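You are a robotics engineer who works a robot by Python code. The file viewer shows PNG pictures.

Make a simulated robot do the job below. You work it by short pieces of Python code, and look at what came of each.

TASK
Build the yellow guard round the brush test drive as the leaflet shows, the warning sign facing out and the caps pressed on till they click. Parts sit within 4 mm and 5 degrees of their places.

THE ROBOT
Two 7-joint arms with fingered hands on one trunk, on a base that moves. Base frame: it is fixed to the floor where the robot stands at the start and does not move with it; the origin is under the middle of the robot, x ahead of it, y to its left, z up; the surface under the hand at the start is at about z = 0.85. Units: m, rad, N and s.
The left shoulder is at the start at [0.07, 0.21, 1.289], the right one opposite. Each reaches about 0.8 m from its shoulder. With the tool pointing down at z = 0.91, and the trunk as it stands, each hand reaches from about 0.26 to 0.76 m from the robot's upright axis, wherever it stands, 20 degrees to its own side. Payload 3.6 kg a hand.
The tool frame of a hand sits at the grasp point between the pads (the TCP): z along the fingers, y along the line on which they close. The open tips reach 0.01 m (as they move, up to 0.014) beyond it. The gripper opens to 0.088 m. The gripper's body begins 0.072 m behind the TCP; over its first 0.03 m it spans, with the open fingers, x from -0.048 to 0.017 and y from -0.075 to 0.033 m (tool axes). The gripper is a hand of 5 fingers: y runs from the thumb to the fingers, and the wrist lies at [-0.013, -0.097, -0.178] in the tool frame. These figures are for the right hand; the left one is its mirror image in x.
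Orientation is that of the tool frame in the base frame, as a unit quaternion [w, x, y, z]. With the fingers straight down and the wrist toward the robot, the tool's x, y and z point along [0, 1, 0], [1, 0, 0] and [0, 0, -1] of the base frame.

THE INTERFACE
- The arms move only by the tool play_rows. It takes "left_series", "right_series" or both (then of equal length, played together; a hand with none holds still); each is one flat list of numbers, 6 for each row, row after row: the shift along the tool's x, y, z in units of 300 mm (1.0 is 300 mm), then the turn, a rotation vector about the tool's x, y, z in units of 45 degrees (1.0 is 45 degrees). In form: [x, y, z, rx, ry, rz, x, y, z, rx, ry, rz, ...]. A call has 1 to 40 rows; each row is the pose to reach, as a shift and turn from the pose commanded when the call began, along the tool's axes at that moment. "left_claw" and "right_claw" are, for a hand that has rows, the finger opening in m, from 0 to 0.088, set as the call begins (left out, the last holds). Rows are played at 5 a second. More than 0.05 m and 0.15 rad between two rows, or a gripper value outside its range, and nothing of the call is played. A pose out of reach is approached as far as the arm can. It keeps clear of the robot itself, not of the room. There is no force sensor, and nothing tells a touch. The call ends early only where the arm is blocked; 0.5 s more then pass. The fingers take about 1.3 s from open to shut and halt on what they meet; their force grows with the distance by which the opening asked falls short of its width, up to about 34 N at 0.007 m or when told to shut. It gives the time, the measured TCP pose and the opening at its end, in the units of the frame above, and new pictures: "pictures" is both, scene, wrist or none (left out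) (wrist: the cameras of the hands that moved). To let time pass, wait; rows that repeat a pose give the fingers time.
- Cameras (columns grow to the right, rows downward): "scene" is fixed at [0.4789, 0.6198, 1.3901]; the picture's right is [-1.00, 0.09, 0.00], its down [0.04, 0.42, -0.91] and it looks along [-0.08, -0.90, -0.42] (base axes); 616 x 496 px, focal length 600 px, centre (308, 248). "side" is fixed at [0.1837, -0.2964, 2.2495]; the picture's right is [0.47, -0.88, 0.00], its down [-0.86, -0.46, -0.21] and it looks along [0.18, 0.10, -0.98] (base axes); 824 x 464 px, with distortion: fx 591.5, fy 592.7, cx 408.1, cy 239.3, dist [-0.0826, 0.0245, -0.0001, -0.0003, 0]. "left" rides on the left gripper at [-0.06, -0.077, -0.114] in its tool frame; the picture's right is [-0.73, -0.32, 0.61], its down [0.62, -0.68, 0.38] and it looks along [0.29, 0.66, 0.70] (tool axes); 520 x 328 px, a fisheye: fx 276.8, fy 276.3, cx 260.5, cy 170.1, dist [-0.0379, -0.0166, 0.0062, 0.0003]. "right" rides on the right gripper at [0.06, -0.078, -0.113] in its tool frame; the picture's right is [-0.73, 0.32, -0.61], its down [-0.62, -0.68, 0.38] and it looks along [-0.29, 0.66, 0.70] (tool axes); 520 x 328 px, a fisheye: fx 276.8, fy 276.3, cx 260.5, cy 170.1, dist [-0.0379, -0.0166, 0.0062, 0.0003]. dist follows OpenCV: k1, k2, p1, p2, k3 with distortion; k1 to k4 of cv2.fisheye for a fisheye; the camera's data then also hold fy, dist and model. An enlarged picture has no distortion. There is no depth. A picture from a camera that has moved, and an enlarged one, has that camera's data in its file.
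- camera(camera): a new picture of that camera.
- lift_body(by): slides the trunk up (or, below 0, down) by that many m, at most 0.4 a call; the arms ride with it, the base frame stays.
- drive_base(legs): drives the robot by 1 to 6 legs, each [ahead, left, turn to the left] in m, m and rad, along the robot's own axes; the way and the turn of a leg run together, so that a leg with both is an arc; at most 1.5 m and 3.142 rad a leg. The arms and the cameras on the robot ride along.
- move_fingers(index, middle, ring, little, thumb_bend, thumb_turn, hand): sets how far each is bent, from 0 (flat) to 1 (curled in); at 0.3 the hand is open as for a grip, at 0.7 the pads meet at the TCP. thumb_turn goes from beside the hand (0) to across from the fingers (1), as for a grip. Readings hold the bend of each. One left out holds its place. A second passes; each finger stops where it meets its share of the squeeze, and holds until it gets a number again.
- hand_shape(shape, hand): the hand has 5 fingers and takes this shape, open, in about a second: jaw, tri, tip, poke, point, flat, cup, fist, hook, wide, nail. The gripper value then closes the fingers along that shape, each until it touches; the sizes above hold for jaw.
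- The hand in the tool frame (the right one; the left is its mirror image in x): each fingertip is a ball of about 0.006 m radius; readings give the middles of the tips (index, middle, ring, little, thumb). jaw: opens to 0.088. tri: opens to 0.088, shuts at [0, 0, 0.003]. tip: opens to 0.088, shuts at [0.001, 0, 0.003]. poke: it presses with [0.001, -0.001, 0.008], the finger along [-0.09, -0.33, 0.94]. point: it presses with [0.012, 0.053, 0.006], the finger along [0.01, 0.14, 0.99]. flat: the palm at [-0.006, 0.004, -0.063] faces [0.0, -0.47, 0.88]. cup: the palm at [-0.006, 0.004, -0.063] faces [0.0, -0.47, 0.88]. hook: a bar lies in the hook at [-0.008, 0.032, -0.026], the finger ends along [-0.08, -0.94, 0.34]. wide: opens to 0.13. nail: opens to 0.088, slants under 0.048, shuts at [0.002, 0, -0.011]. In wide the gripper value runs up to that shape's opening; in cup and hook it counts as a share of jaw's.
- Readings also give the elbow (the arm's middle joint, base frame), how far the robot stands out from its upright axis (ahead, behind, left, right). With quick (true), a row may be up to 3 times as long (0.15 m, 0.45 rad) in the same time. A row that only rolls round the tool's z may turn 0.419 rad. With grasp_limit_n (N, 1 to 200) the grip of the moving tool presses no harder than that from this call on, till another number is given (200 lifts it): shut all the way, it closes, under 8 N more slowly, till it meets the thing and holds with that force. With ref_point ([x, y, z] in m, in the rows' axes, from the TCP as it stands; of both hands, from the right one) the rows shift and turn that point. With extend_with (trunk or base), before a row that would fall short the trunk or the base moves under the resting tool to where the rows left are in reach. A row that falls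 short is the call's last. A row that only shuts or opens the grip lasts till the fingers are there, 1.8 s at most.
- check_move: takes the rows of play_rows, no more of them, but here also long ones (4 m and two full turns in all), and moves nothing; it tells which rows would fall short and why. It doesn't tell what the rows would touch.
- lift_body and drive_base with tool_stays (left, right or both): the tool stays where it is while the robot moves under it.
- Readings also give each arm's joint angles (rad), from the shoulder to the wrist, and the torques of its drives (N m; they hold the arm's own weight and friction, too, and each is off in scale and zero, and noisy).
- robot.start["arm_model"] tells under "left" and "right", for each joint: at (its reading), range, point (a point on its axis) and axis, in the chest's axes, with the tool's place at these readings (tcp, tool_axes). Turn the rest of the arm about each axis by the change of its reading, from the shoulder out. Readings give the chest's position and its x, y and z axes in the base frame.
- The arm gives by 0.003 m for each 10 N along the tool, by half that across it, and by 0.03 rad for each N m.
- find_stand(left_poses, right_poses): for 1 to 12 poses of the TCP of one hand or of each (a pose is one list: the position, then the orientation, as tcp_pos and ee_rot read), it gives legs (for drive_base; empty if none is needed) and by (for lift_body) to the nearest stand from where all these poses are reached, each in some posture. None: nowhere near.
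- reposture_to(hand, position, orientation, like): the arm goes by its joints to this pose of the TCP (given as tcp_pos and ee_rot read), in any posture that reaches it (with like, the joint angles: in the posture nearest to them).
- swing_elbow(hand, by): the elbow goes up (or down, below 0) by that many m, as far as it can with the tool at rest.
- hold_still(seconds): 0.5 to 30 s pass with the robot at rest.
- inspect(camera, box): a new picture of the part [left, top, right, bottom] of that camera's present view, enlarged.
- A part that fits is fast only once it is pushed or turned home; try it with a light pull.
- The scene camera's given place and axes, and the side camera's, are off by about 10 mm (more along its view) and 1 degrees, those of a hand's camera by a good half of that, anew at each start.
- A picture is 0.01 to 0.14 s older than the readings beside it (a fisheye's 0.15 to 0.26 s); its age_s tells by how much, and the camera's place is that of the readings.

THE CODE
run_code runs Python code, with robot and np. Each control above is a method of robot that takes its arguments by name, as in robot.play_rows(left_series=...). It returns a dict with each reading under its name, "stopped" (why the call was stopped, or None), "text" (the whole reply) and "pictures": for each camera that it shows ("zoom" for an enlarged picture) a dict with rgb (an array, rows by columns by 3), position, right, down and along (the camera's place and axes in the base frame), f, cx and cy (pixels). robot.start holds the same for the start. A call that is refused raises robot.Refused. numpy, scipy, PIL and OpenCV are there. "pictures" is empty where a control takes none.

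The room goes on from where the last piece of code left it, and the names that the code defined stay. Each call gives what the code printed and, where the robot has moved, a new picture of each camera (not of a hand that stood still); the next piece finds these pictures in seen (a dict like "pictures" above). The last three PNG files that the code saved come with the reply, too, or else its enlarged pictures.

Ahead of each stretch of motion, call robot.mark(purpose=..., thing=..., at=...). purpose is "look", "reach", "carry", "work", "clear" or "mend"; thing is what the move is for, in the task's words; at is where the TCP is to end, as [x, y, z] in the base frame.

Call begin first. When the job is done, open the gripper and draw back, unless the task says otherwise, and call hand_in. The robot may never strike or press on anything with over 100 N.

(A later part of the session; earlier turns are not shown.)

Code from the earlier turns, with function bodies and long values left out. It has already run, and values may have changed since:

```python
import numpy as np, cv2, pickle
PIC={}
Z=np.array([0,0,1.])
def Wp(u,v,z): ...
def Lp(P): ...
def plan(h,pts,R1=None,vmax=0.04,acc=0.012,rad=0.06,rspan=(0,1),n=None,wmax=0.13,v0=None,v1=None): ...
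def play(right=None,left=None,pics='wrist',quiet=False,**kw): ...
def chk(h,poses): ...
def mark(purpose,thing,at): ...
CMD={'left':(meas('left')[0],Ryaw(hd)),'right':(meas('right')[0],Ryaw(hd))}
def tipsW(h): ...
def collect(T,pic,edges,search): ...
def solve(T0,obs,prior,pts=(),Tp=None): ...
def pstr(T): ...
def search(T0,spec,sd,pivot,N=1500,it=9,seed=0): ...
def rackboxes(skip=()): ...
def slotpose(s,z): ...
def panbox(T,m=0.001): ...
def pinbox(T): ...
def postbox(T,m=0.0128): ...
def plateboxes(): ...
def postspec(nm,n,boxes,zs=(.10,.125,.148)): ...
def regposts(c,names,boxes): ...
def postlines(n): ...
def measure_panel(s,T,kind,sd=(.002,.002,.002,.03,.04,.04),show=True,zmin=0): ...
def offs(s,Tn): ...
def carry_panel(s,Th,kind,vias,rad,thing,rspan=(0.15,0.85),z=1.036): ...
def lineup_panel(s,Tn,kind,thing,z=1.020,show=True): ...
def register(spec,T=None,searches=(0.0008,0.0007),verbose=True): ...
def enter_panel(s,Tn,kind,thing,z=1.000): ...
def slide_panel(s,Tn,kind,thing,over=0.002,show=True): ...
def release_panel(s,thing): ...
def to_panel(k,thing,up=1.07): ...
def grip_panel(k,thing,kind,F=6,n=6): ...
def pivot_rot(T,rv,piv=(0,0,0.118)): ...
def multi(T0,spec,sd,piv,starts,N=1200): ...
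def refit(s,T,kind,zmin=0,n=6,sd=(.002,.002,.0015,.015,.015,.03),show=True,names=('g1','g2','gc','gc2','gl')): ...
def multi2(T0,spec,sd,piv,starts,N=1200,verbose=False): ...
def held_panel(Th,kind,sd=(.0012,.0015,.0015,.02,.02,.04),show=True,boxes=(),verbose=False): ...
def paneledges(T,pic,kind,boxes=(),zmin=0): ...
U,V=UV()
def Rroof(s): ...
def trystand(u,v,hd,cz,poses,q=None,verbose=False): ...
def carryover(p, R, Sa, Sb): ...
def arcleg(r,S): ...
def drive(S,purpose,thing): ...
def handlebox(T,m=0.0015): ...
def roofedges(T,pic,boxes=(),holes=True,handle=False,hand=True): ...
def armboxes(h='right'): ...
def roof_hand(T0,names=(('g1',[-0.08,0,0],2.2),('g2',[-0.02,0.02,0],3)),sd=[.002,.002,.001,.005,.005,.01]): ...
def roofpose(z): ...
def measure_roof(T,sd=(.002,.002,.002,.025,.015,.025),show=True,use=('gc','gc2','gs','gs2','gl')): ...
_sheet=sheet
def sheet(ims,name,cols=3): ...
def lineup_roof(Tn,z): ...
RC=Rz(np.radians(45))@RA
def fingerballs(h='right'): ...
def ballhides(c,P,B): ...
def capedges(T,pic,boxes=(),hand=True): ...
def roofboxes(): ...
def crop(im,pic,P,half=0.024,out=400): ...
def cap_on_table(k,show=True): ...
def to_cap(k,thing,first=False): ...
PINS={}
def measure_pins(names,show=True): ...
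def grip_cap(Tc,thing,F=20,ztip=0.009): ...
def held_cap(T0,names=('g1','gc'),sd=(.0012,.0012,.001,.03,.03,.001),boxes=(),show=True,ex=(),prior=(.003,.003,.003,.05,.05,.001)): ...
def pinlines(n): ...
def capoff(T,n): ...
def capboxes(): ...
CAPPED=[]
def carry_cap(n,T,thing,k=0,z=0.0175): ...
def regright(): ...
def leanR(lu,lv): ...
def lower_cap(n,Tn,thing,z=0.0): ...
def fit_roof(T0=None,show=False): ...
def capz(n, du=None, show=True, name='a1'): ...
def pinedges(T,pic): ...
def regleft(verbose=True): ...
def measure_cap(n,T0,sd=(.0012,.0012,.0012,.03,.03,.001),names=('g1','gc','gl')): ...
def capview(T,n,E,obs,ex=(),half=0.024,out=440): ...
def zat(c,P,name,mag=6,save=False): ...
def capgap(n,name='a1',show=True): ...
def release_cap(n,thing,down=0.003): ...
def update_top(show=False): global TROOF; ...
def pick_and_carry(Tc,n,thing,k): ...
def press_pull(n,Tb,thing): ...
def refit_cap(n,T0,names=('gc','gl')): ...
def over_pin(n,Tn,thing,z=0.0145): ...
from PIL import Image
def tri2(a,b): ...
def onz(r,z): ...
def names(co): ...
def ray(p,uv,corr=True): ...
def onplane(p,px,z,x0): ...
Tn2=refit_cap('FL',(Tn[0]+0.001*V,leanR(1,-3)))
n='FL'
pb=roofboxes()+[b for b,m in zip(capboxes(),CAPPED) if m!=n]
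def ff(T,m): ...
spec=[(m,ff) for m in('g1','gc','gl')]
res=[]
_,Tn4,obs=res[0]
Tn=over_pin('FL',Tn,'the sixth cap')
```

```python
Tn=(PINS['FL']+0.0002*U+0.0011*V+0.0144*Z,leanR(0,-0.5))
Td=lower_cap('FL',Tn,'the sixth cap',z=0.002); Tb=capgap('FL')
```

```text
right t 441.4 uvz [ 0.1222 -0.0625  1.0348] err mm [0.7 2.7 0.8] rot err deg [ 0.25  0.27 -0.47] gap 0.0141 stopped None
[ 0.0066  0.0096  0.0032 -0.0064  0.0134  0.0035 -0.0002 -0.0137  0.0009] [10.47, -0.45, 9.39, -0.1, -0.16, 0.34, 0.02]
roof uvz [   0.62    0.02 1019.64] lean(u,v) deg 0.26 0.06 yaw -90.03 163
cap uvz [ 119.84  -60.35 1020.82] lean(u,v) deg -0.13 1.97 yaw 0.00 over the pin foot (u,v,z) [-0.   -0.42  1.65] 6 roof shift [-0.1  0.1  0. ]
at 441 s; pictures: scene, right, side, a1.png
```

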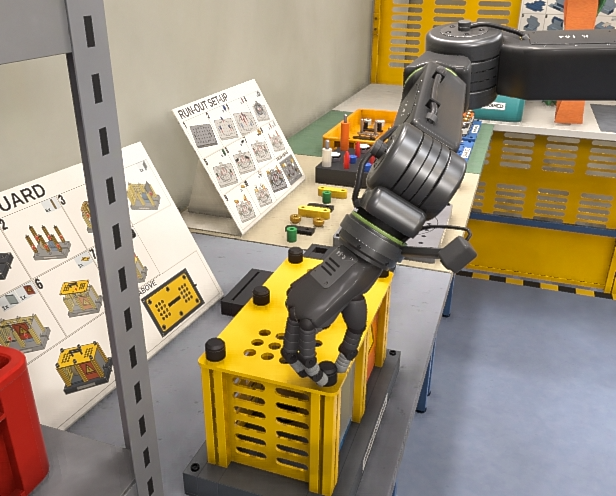

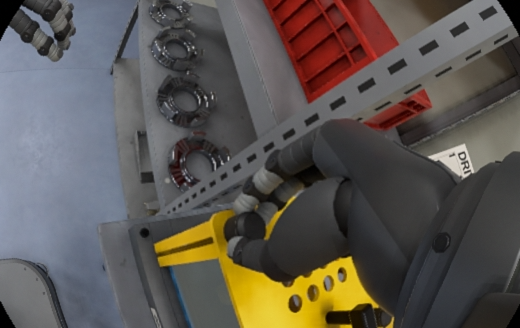

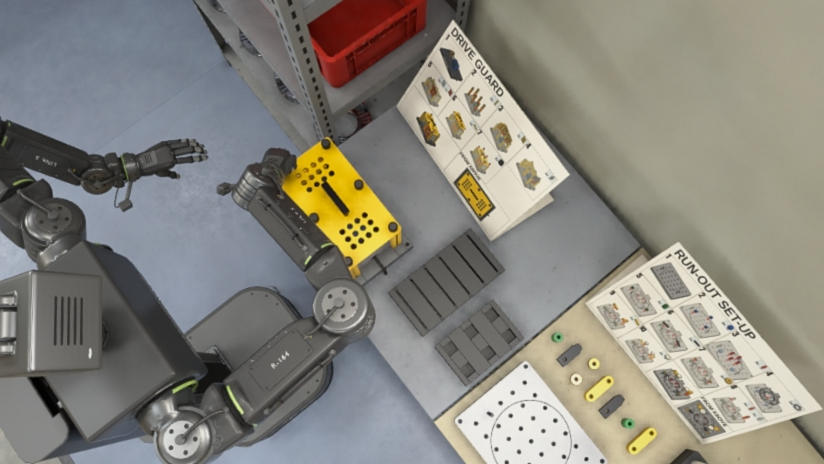

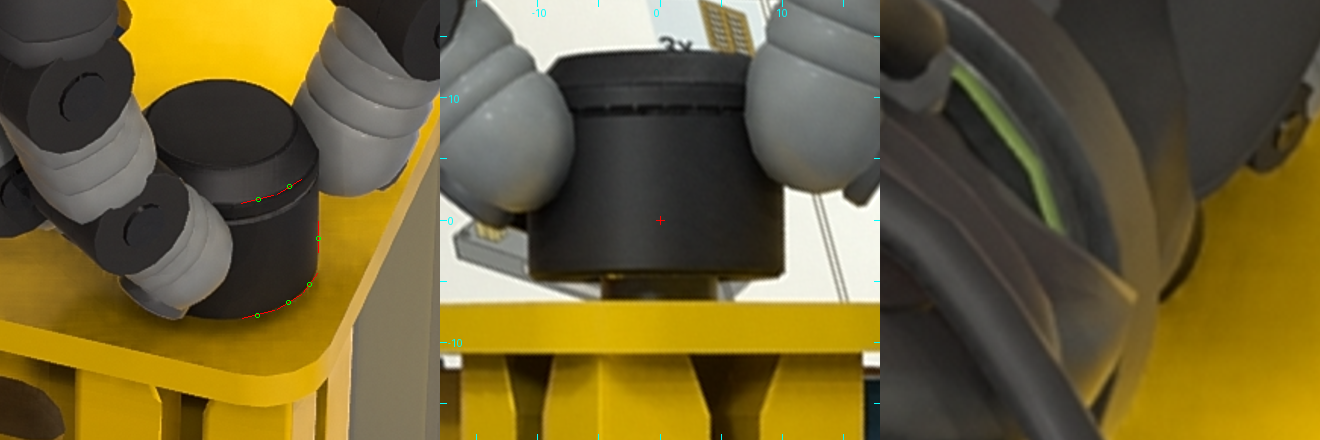

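```python
Tb=(np.array([Tb[0][0],Tb[0][1],1.0214]),Tb[1])
Tb=press_pull('FL',Tb,'the sixth cap')
```

```text
right t 442.5 uvz [ 0.1221 -0.0624  1.0312] err mm [0.6 2.8 5.6] rot err deg [-0.1   0.32 -0.3 ] gap 0.0121 stopped None
[ 0.0065  0.0101  0.0026 -0.009   0.012   0.0033  0.0003 -0.0118  0.002 ] [6.22, -0.36, 2.66, -0.34, 0.63, -0.13, -0.03]
roof uvz [   0.7     0.02 1019.56] lean(u,v) deg 0.26 -0.05 yaw -90.03 164
cap uvz [ 119.92  -59.93 1019.69] lean(u,v) deg 0.10 0.15 yaw -0.00 over the pin foot (u,v,z) [-0.    0.    0.73] 3 roof shift [-0.   0.1 -0.2]
right t 444.3 uvz [ 0.121  -0.0616  1.0357] err mm [-0.5  3.6 -1.1] rot err deg [ 0.39  0.17 -0.47] gap 0.0126 stopped None
[ 0.007   0.0108  0.0028 -0.0086  0.013   0.0041 -0.0002 -0.014   0.0024] [12.33, 0.48, 12.36, -0.21, -0.41, 0.74, 0.04]
roof uvz [   0.52    0.25 1019.94] lean(u,v) deg 0.10 0.16 yaw -90.00 167
cap uvz [ 119.73  -60.74 1020.8 ] lean(u,v) deg -0.61 -0.10 yaw -0.00 over the pin foot (u,v,z) [ 0.02 -0.98  0.9 ] 10 roof shift [-0.2  0.3  0.8]
at 444 s; pictures: scene, side, a2.png, a1.png
```

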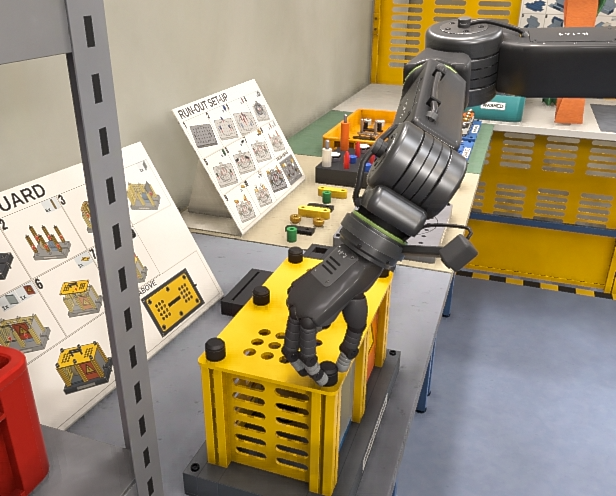

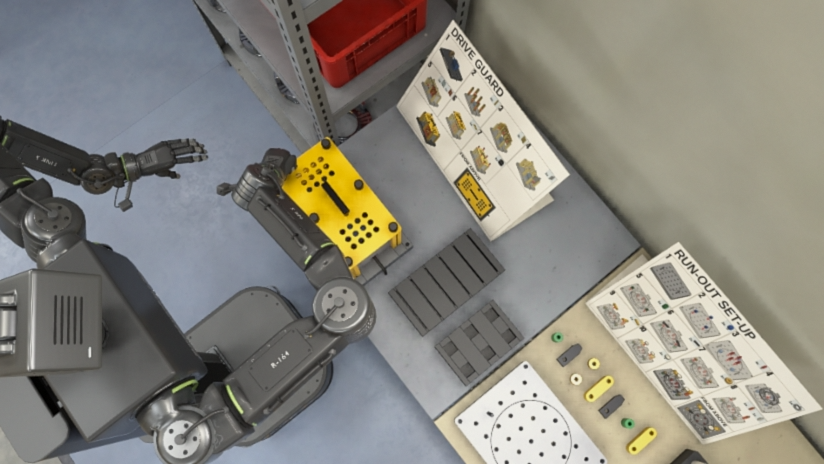

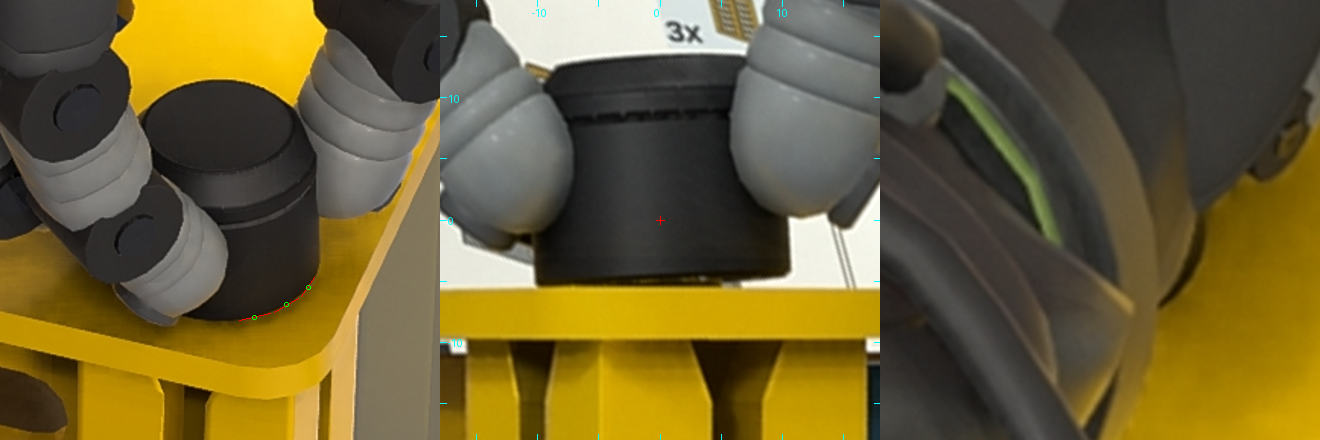

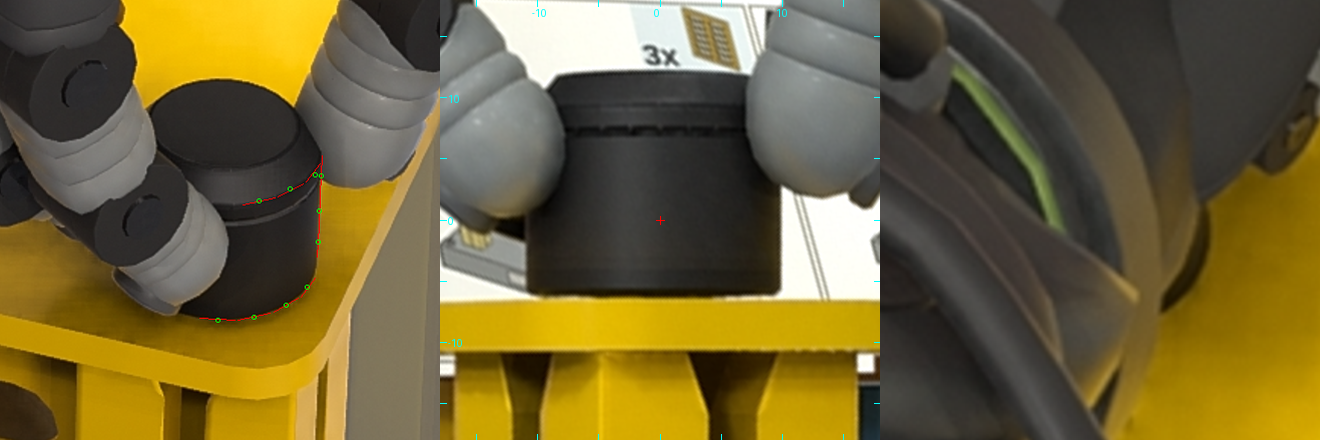

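```python
release_cap('FL','the sixth cap',down=0.003)
T=capgap('FL','a2')
p0,R=CMD['right']
a=p0.copy(); a[2]=1.085
b=Wp(0.0,-0.19,1.11)
ps=plan('right',[a,b],R,vmax=0.035,rad=0.03,v1=0.007)
print(len(ps)); print([np.round(Lp(p),3).tolist() for p,_ in ps]); print(chk(ps))
```

```text
gap 0.032
roof uvz [   0.93    0.5  1019.6 ] lean(u,v) deg 0.25 0.03 yaw -90.23 168
cap uvz [ 120.39  -60.02 1020.11] lean(u,v) deg -0.35 0.29 yaw 0.00 over the pin foot (u,v,z) [ 0.03 -0.97  1.01] 12 roof shift [ 0.4  1.  -0. ]
10
[[0.122, -0.065, 1.041], [0.121, -0.065, 1.06], [0.11, -0.077, 1.085], [0.087, -0.101, 1.092], [0.063, -0.125, 1.097], [0.041, -0.148, 1.102], [0.024, -0.166, 1.105], [0.011, -0.179, 1.108], [0.003, -0.187, 1.109], [-0.0, -0.19, 1.11]]
Traceback (most recent call last):
  File "code207", line 7, in <module>
    print(len(ps)); print([np.round(Lp(p),3).tolist() for p,_ in ps]); print(chk(ps))
                                                                             ~~~^^^^
TypeError: chk() missing 1 required positional argument: 'poses'
at 447 s; pictures: scene, right, side, a2.png
```

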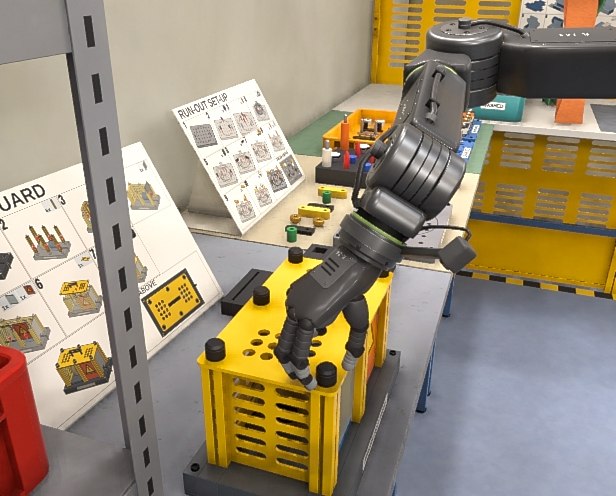

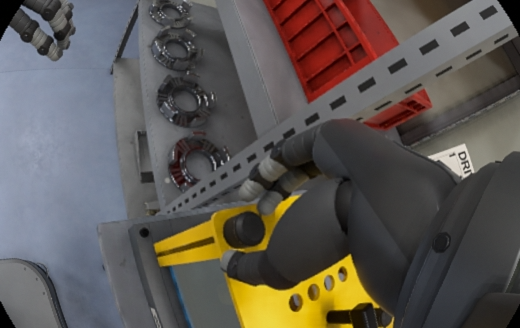

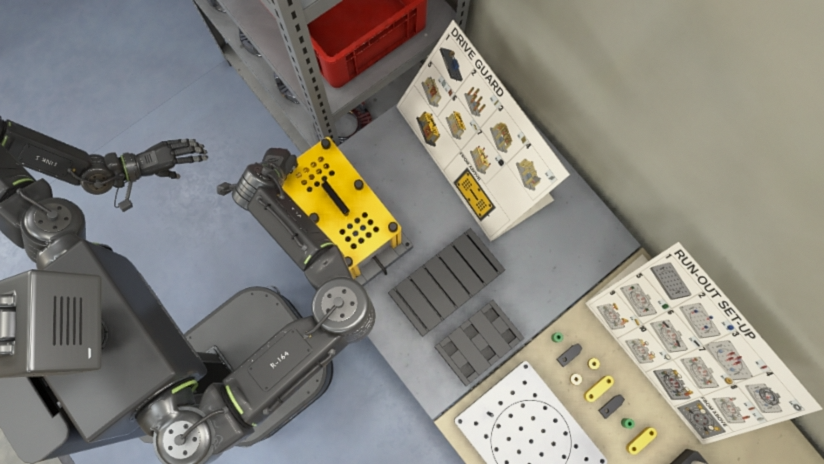

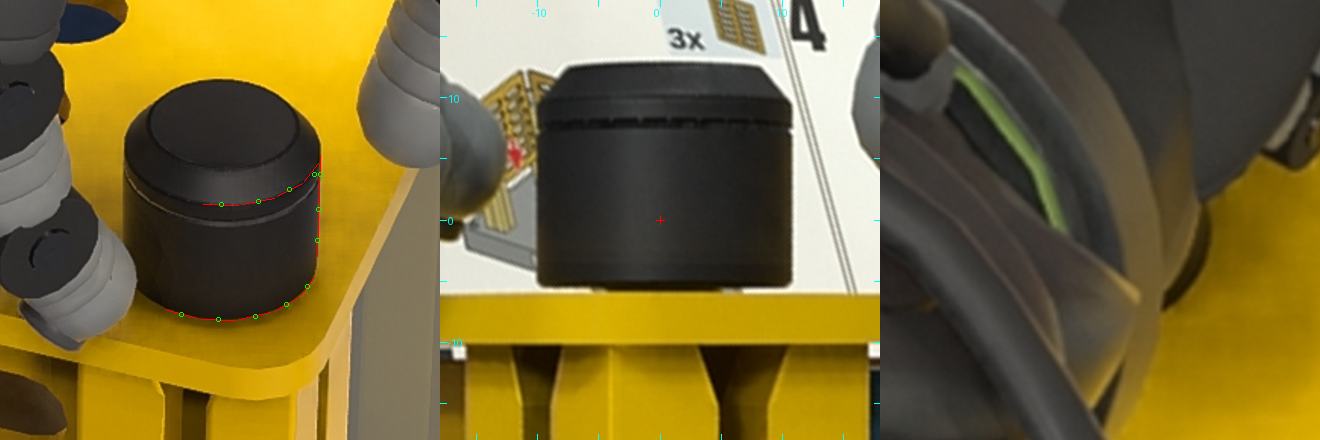

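```python
p0,R=CMD['right']
a=p0.copy(); a[2]=1.095
b=Wp(-0.24,-0.18,1.10)
ps=plan('right',[a,b],R,vmax=0.04,rad=0.035,v1=0.007)
print([np.round(Lp(p),3).tolist() for p,_ in ps]); t=chk('right',ps); print(t)
if str(t).startswith('every'):
    mark('clear','the yellow guard',b)
    r=play(ps,pics='none',right_claw=0.045)
```

```text
[[0.122, -0.065, 1.041], [0.122, -0.065, 1.061], [0.111, -0.069, 1.089], [0.075, -0.08, 1.096], [0.037, -0.092, 1.096], [-0.001, -0.104, 1.097], [-0.039, -0.116, 1.097], [-0.077, -0.128, 1.098], [-0.115, -0.14, 1.098], [-0.152, -0.152, 1.099], [-0.183, -0.162, 1.099], [-0.207, -0.169, 1.1], [-0.225, -0.175, 1.1], [-0.236, -0.179, 1.1], [-0.24, -0.18, 1.1]]
right hand would fall short: row 10, 11, 12, 13, 14, 15 (row 10: joint 4 at its end (1 is at the shoulder); short by 0.029 m and 0.0 rad; the last pose is in reach with the trunk moved by -0.15 m; with extend_with the robot looks for a place from which the rows are in reach)
right fingertips at the last pose, as now bent (base frame): [[0.179, -0.129, 1.096], [0.185, -0.143, 1.096], [0.166, -0.162, 1.149], [0.169, -0.172, 1.155], [0.141, -0.152, 1.099]]
at 447 s; pictures: scene, side
```

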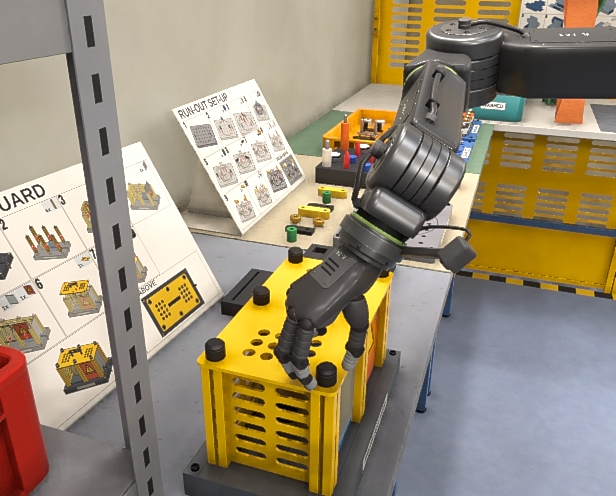

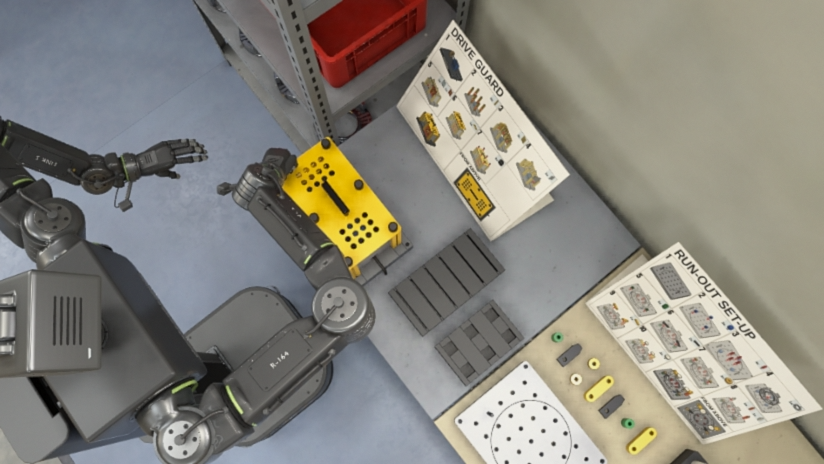

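```python
for e in[(-0.30,-0.11,1.085),(-0.30,-0.09,1.085),(-0.30,-0.07,1.08)]:
    a=p0.copy(); a[2]=1.092; b=Wp(*e)
    ps=plan('right',[a,b],R,vmax=0.04,rad=0.03,v1=0.007)
    t=chk('right',ps); print(e,str(t)[:150])
    if str(t).startswith('every'):
        print([np.round(Lp(p),3).tolist() for p,_ in ps])
        mark('clear','the yellow guard',b)
        r=play(ps,pics='none',right_claw=0.045); break
```

```text
(-0.3, -0.11, 1.085) every row is in reach
right fingertips at the last pose, as now bent (base frame): [[0.219, -0.212, 1.08], [0.224, -0.226, 1.081], [0.206, -0.246, 1.1
[[0.122, -0.065, 1.041], [0.122, -0.065, 1.061], [0.109, -0.067, 1.088], [0.07, -0.071, 1.091], [0.03, -0.075, 1.09], [-0.009, -0.079, 1.09], [-0.049, -0.083, 1.089], [-0.089, -0.088, 1.089], [-0.129, -0.092, 1.088], [-0.168, -0.096, 1.087], [-0.207, -0.1, 1.087], [-0.24, -0.104, 1.086], [-0.265, -0.106, 1.086], [-0.284, -0.108, 1.085], [-0.295, -0.11, 1.085], [-0.3, -0.11, 1.085]]
right t 450.8 uvz [-0.3009 -0.1094  1.085 ] err mm [-0.9  0.6  0. ] rot err deg [ 0.27  0.16 -0.4 ] gap 0.0442 stopped None
at 451 s; pictures: scene, right, side
```

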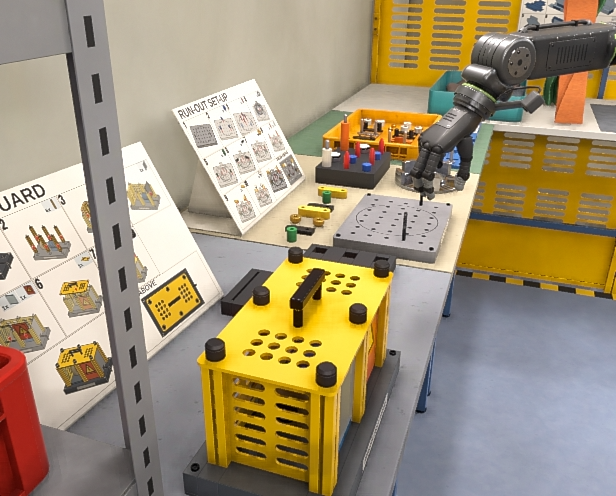

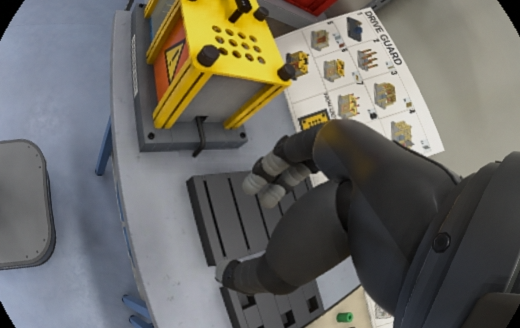

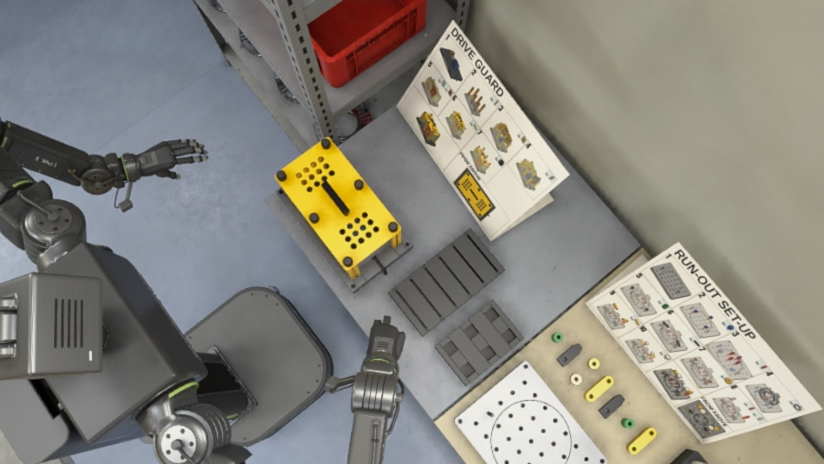

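```python
ims=[]
for n in['BR','BM','BL','FR','FM','FL']:
    print(n); T=capgap(n,'tmp'); ims.append(Image.open('tmp.png').copy())
_sheet(ims[:3],'a1',1); _sheet(ims[3:],'a2',1)
```

```text
BR
roof uvz [   1.03    0.43 1019.13] lean(u,v) deg -0.03 -0.09 yaw -90.20 334
cap uvz [-119.4    60.04 1019.94] lean(u,v) deg -0.28 0.03 yaw 0.00 over the pin foot (u,v,z) [ 0.38 -0.09  0.78] 69 roof shift [0.1 0.1 0. ]
BM
roof uvz [   1.03    0.43 1019.13] lean(u,v) deg -0.03 -0.09 yaw -90.20 333
cap uvz [   0.22   59.73 1019.92] lean(u,v) deg -0.27 0.18 yaw 0.00 over the pin foot (u,v,z) [-0.21 -0.95  0.69] 69 roof shift [ 0.1  0.5 -0. ]
BL
roof uvz [   1.03    0.43 1019.13] lean(u,v) deg -0.03 -0.09 yaw -90.20 333
cap uvz [ 119.73   59.64 1019.89] lean(u,v) deg -0.45 0.24 yaw 0.00 over the pin foot (u,v,z) [-0.28 -1.1   0.6 ] 67 roof shift [ 0.1  0.9 -0. ]
FR
roof uvz [   1.03    0.43 1019.13] lean(u,v) deg -0.03 -0.09 yaw -90.20 333
cap uvz [-119.66  -59.91 1019.99] lean(u,v) deg -0.01 0.32 yaw 0.00 over the pin foot (u,v,z) [-0.62  0.04  1.02] 68 roof shift [0.5 0.1 0. ]
FM
roof uvz [   1.03    0.44 1019.13] lean(u,v) deg -0.03 -0.09 yaw -90.20 334
cap uvz [   0.17  -59.75 1019.94] lean(u,v) deg -0.34 0.41 yaw 0.00 over the pin foot (u,v,z) [-0.19 -0.28  0.9 ] 67 roof shift [ 0.5  0.5 -0. ]
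FL
roof uvz [   1.03    0.43 1019.13] lean(u,v) deg -0.03 -0.09 yaw -90.20 333
cap uvz [ 120.25  -59.92 1019.95] lean(u,v) deg -0.38 0.35 yaw 0.00 over the pin foot (u,v,z) [-0.18 -0.77  0.85] 67 roof shift [ 0.5  0.9 -0. ]
at 451 s; pictures: tmp.png, a1.png, a2.png
```

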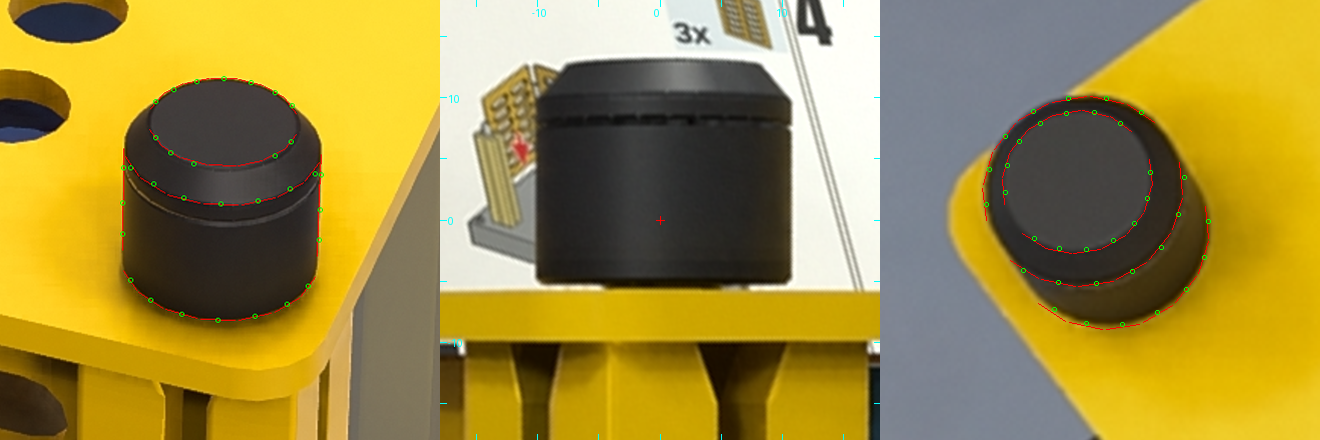

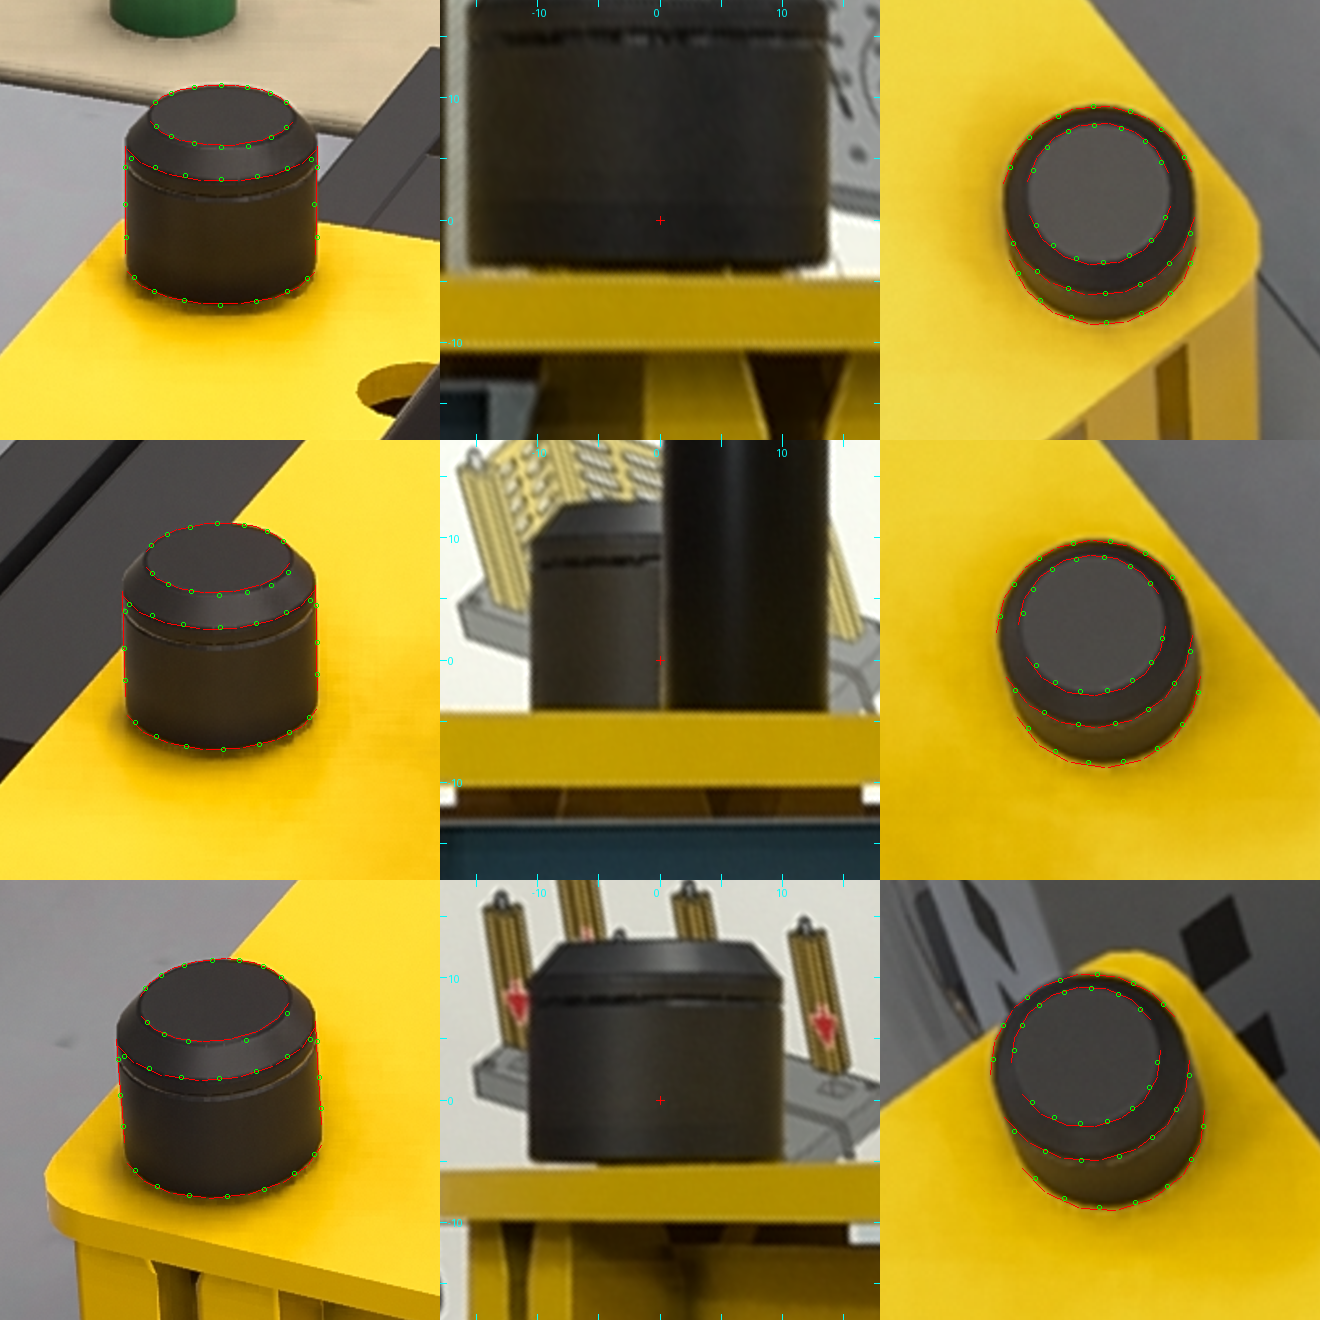

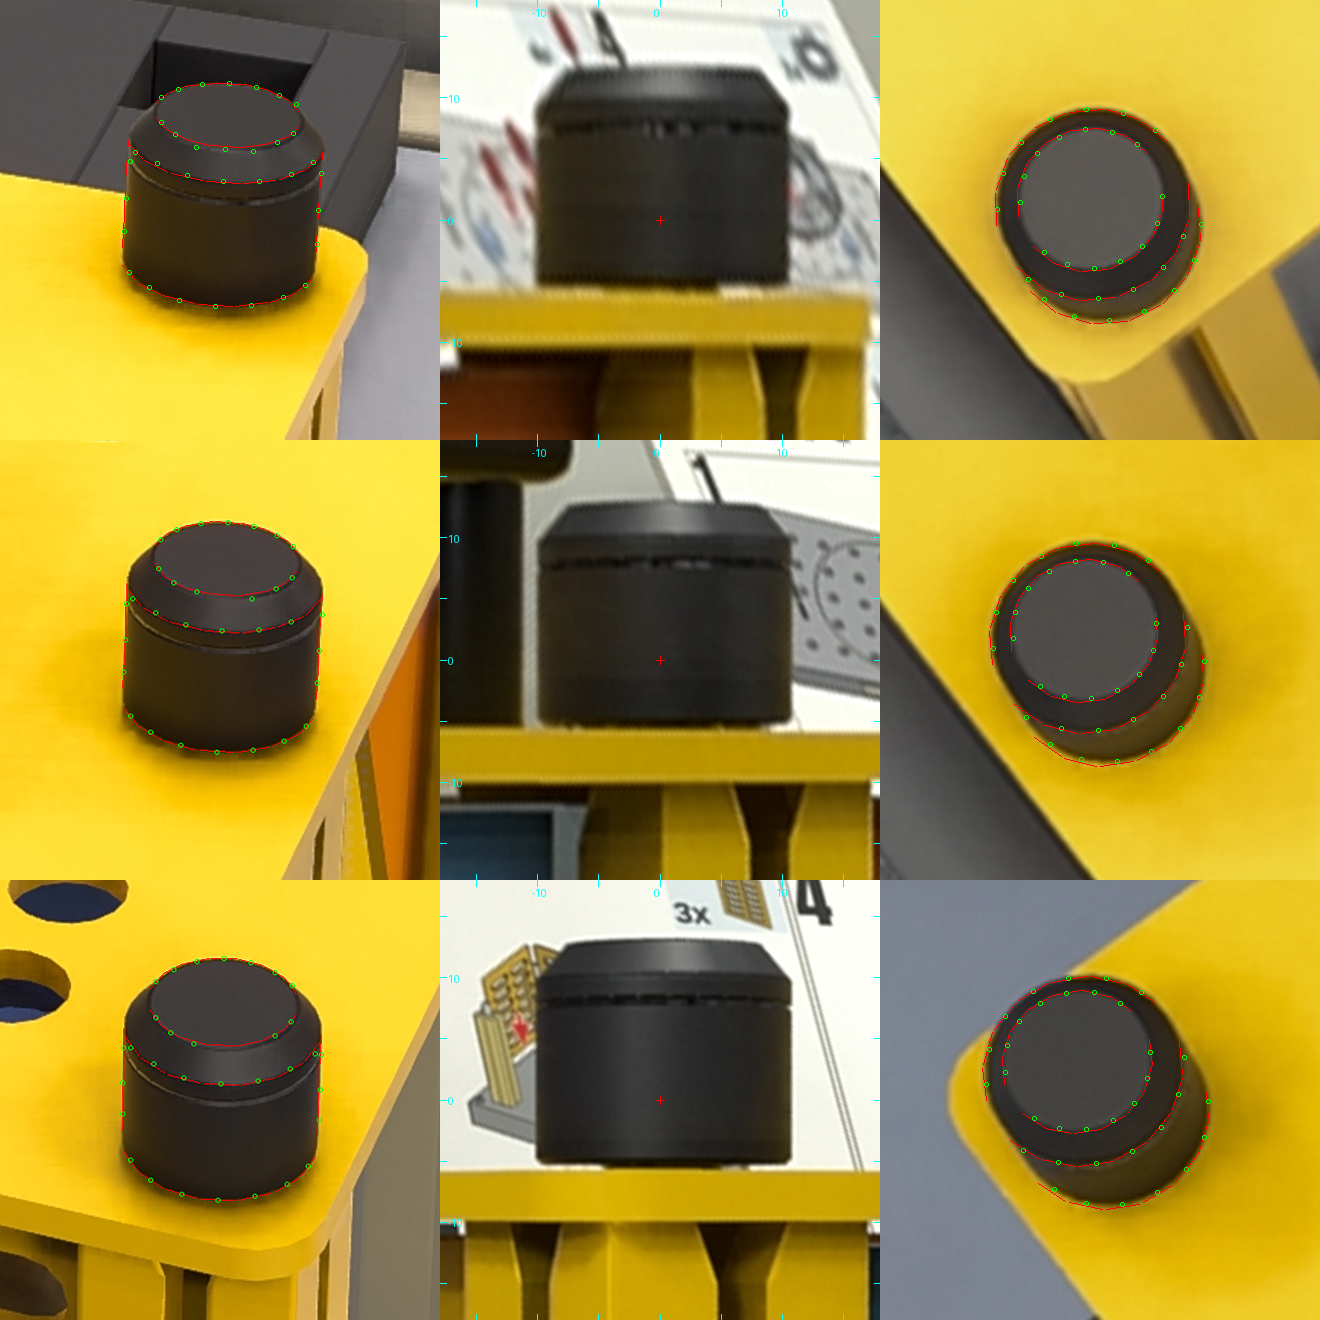

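```python
import os,glob
print(os.getcwd()); fs=sorted(glob.glob('*.png'),key=os.path.getmtime); print(len(fs),fs[-60:])
print(list(PIC.keys()))
```

```text
/workdir/runs/start0
39 ['tipsL_t.png', 'tipsL_f.png', 'tipsR_f.png', 'tipsL_scene.png', 's_panA.png', 's_panB.png', 'c_panA.png', 'c_panB.png', 'r_panA.png', 'r_panB.png', 's_roof.png', 'r_roof.png', 'l_roof.png', 'b1.png', 'b2.png', 'b3.png', 'r2_pins.png', 'l2_pins.png', 'c3_tips.png', 's3_tips.png', 'r3_tips.png', 'g1.png', 'g2.png', 'gl.png', 'a0.png', 'L1.png', 'L2.png', 'L3.png', 's_base.png', 'c_legs.png', 's_guard.png', 'c_guard.png', 'l_guard.png', 's_roof4.png', 'gc.png', 'a3.png', 'tmp.png', 'a1.png', 'a2.png']
['start_scene', 'start_right', 'start_left', 'start_side', 's1', 's2', 's3', 'c1', 'c2', 'c3', 'l1', 'r1', 'r2', 'a1', 'a2', 'a3', 'tipsL_scene', 'tipsR_f', 'tipsR_t', 'tipsL_f', 'tipsL_t', 'sp', 'rp0', 'rp1', 'cp0', 'c_BL', 's_BL', 'l_BL', 'c_BM', 's_BM', 'l_BM', 'c_BR', 's_BR', 'l_BR', 'c_FL', 's_FL', 'l_FL', 'c_FM', 's_FM', 'l_FM', 'c_FR', 's_FR', 'l_FR', 's_panA', 's_panB', 'c_panA', 'c_panB', 'r_panA', 'r_panB', 's_roof', 'r_roof', 'l_roof', 'l2_BR', 'l2_FR', 'l2_FM', 'l2_BM', 'r2_FR', 'r2_BR', 'r2_pins', 'l2_pins', 'l3_FL', 'l3_FM', 'l3_FR', 'l3_BL', 'r3_BR', 'r3_pin10', 'r3_pin00', 'r3_pin01', 'r3_pin02', 'r3_pin12', 'c3_tips', 's3_tips', 'r3_tips', 'c3_pins', 'g1', 'g2', 'c4', 'gc', 'gl', 'gc2', 'grFM', 'grBR', 'glFM', 'glFL', 'regrightFM', 'regrightFL', 'k1_g2', 'k2_regrightFM', 'k3_regrightFL', 'regleftFM', 'regleftFL', 'regleftBR', 'regleftBM', 'regleftBL', 'k4_gl', 'k5_regleftFM', 'k6_regleftFL', 'k7_regleftBL', 'regrightBM', 'regrightBL', 'k8_g2', 'k9_regrightFM', 'k10_regrightFL', 'k11_regrightBM', 'k12_regrightBL', 'k13_regleftFM', 'k14_regleftFL', 'k15_regleftBL', 'gs', 'gl2', 'k16_g2',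 'k17_regrightFM', 'k18_regrightFL', 'k19_regrightBL', 'k20_regleftFM', 'k21_regleftFL', 'k22_regleftBL', 't1', 'k23_g2', 'k24_regrightFL', 'k25_gl', 'k26_regleftFM', 'k27_regleftFL', 'k28_regrightFL', 'k29_gl', 'k30_regleftFL', 'k31_gl', 'pc3', 'pc1', 'psy3', 'psy2', 'psgrey', 'pswin', 'psy1', 'pssign', 'rprightBR', 'rprightBM', 'rprightBL', 'rprightFM', 'rprightFL', 'rpleftFR', 'rpleftBR', 'rpleftBM', 'rpleftBL', 'rpleftFM', 'rpleftFL', 'rprightFR', 'L1', 'L2', 'L3', 'r_capsA', 'r_roofB', 'r_capsA_BR', 'r_capsA_FR', 'r_capsB', 'r_capsB2', 's_roof2', 's_roof3', 'c_roof2', 's_base', 'c_legs', 's_guard', 'c_guard', 'l_guard', 's_caps1', 's_caps2', 'r_capsC1', 'r_capsC2', 'c_caps', 's_caps3', 's_roof4', 'gs2', 'l_caps', 'rr0', 'rr1', 'rr2', 'rr3', 'rc', 'rc2', 'rs', 'rs2', 'rltFL', 'rlfFL', 'rlfFM', 'rlfFR', 'rltBL', 'rlfBL', 'c6s', 'c6c']
at 451 s; pictures: none, as the robot has not moved
```

```python
Tbr=capgap('BR','tmp',show=False)
p0,R=CMD['right']; R=RC
H=Tbr[0]+0.0325*Z-0.001*V
a=H.copy(); a[2]=1.078
ps=plan('right',[a,H],R,vmax=0.04,rad=0.02,v1=0.007)
t=chk('right',ps); print(str(t)[:60]); print([np.round(Lp(p),3).tolist() for p,_ in ps])
if str(t).startswith('every'):
    mark('reach','the first cap',H)
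    r=play(ps+ps[-1:],pics='none',right_claw=0.032)
    tt=tipsW('right'); print('tips in cap frame',np.round((np.array([Lp(x) for x in np.array(tt)[[0,1,4]]])-Lp(Tbr[0]))*1e3,1).ravel())
    P=Tbr[0]+0.018*Z; zat('right',P,'g1',6); zat('scene',P,'gc',6)
    _sheet([capview(Tbr,m,capedges(Tbr,m,[]),()) for m in('g1','gc')],'a1',2)
```

```text
roof uvz [   1.03    0.43 1019.13] lean(u,v) deg -0.03 -0.09 yaw -90.21 334
cap uvz [-119.4    60.04 1019.95] lean(u,v) deg -0.28 0.02 yaw 0.00 over the pin foot (u,v,z) [ 0.38 -0.08  0.78] 69 roof shift [0.1 0.1 0. ]
every row is in reach
right fingertips at the last pose, as 
[[-0.295, -0.105, 1.085], [-0.281, -0.092, 1.084], [-0.258, -0.071, 1.083], [-0.23, -0.044, 1.082], [-0.201, -0.017, 1.081], [-0.173, 0.009, 1.08], [-0.149, 0.031, 1.079], [-0.131, 0.048, 1.078], [-0.121, 0.058, 1.068], [-0.119, 0.059, 1.057], [-0.119, 0.059, 1.052]]
right t 454.4 uvz [-0.12    0.0586  1.0527] err mm [-0.6 -0.5  0.3] rot err deg [ 0.34  0.06 -0.38] gap 0.033 stopped None
tips in cap frame [ 19.5   9.4  29.6   9.   19.5  29.8 -16.7 -17.6  30.9]
at 454 s; pictures: scene, right, side, a1.png
```

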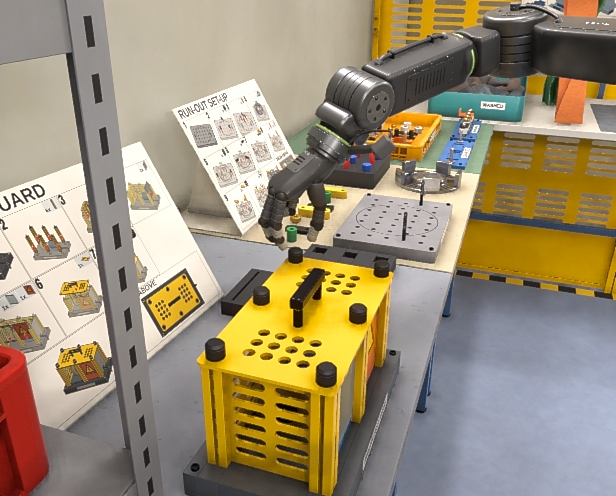

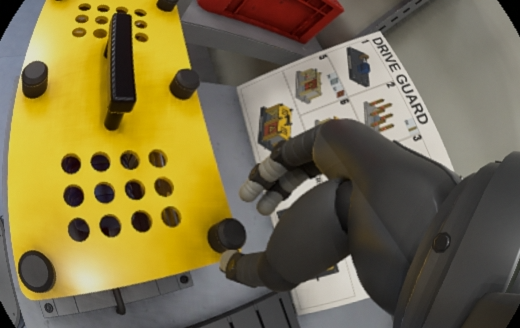

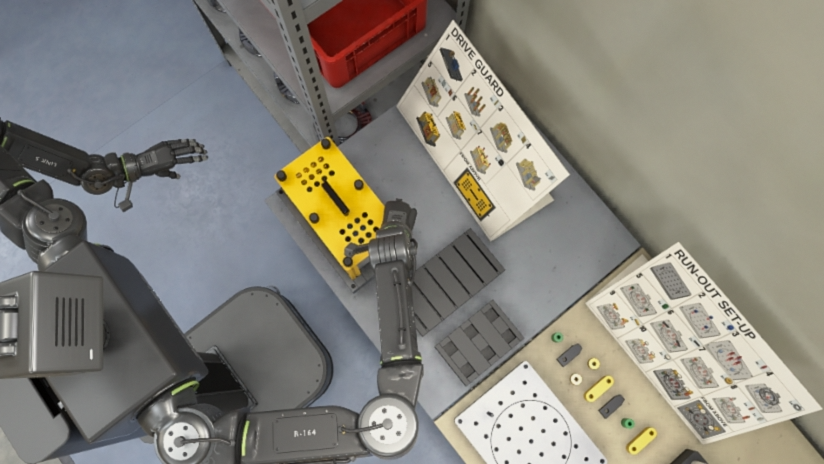

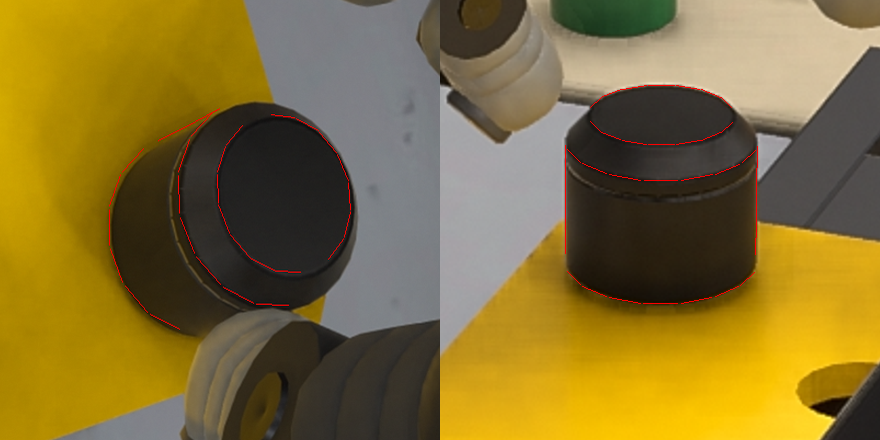

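```python
p0,R=CMD['right']
G=p0+0.0009*U+0.0010*V-0.0198*Z
ps=plan('right',[G],R,vmax=0.009,acc=0.003)
mark('reach','the first cap',G)
r=play(ps+ps[-1:],pics='none')
tt=tipsW('right'); D=(np.array([Lp(x) for x in np.array(tt)[[0,1,4]]])-Lp(Tbr[0]))*1e3; print('tips in cap frame',np.round(D,1).ravel())
mid=((D[0]+D[1])/2+D[2])/2; print(mid)
if np.hypot(mid[0],mid[1])<2.5 and 8<mid[2]<13:
    r=play([(G,R)],pics='none',right_claw=0.0,grasp_limit_n=10)
    print(np.array(r['right_fingertips'])[[0,1,4]].ravel(),r['right_joint torques'])
    Tb=capgap('BR')
```

```text
right t 455.6 uvz [-0.1192  0.0607  1.0315] err mm [-0.7  0.7 -1.1] rot err deg [ 0.45  0.08 -0.38] gap 0.033 stopped None
tips in cap frame [ 20.4  11.5   8.4   9.8  21.7   8.6 -15.8 -15.4   9.8]
[-0.3671  0.5871  9.1295]
right t 457.4 uvz [-0.1192  0.0609  1.0311] err mm [-0.7  0.9 -1.5] rot err deg [ 0.32  0.18 -0.48] gap 0.0133 stopped None
[ 0.0081  0.0116  0.0035 -0.0071  0.0098  0.0028  0.0006 -0.015   0.002 ] [11.49, 0.61, 9.88, 0.03, 0.07, 0.7, 0.05]
roof uvz [   0.68    0.03 1019.1 ] lean(u,v) deg -0.03 -0.07 yaw -90.39 247
cap uvz [-120.31   59.5  1019.71] lean(u,v) deg -0.46 0.14 yaw 0.00 over the pin foot (u,v,z) [0.01 0.15 0.61] 20 roof shift [-0.5 -0.7 -0.1]
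at 457 s; pictures: scene, right, side, a1.png
```

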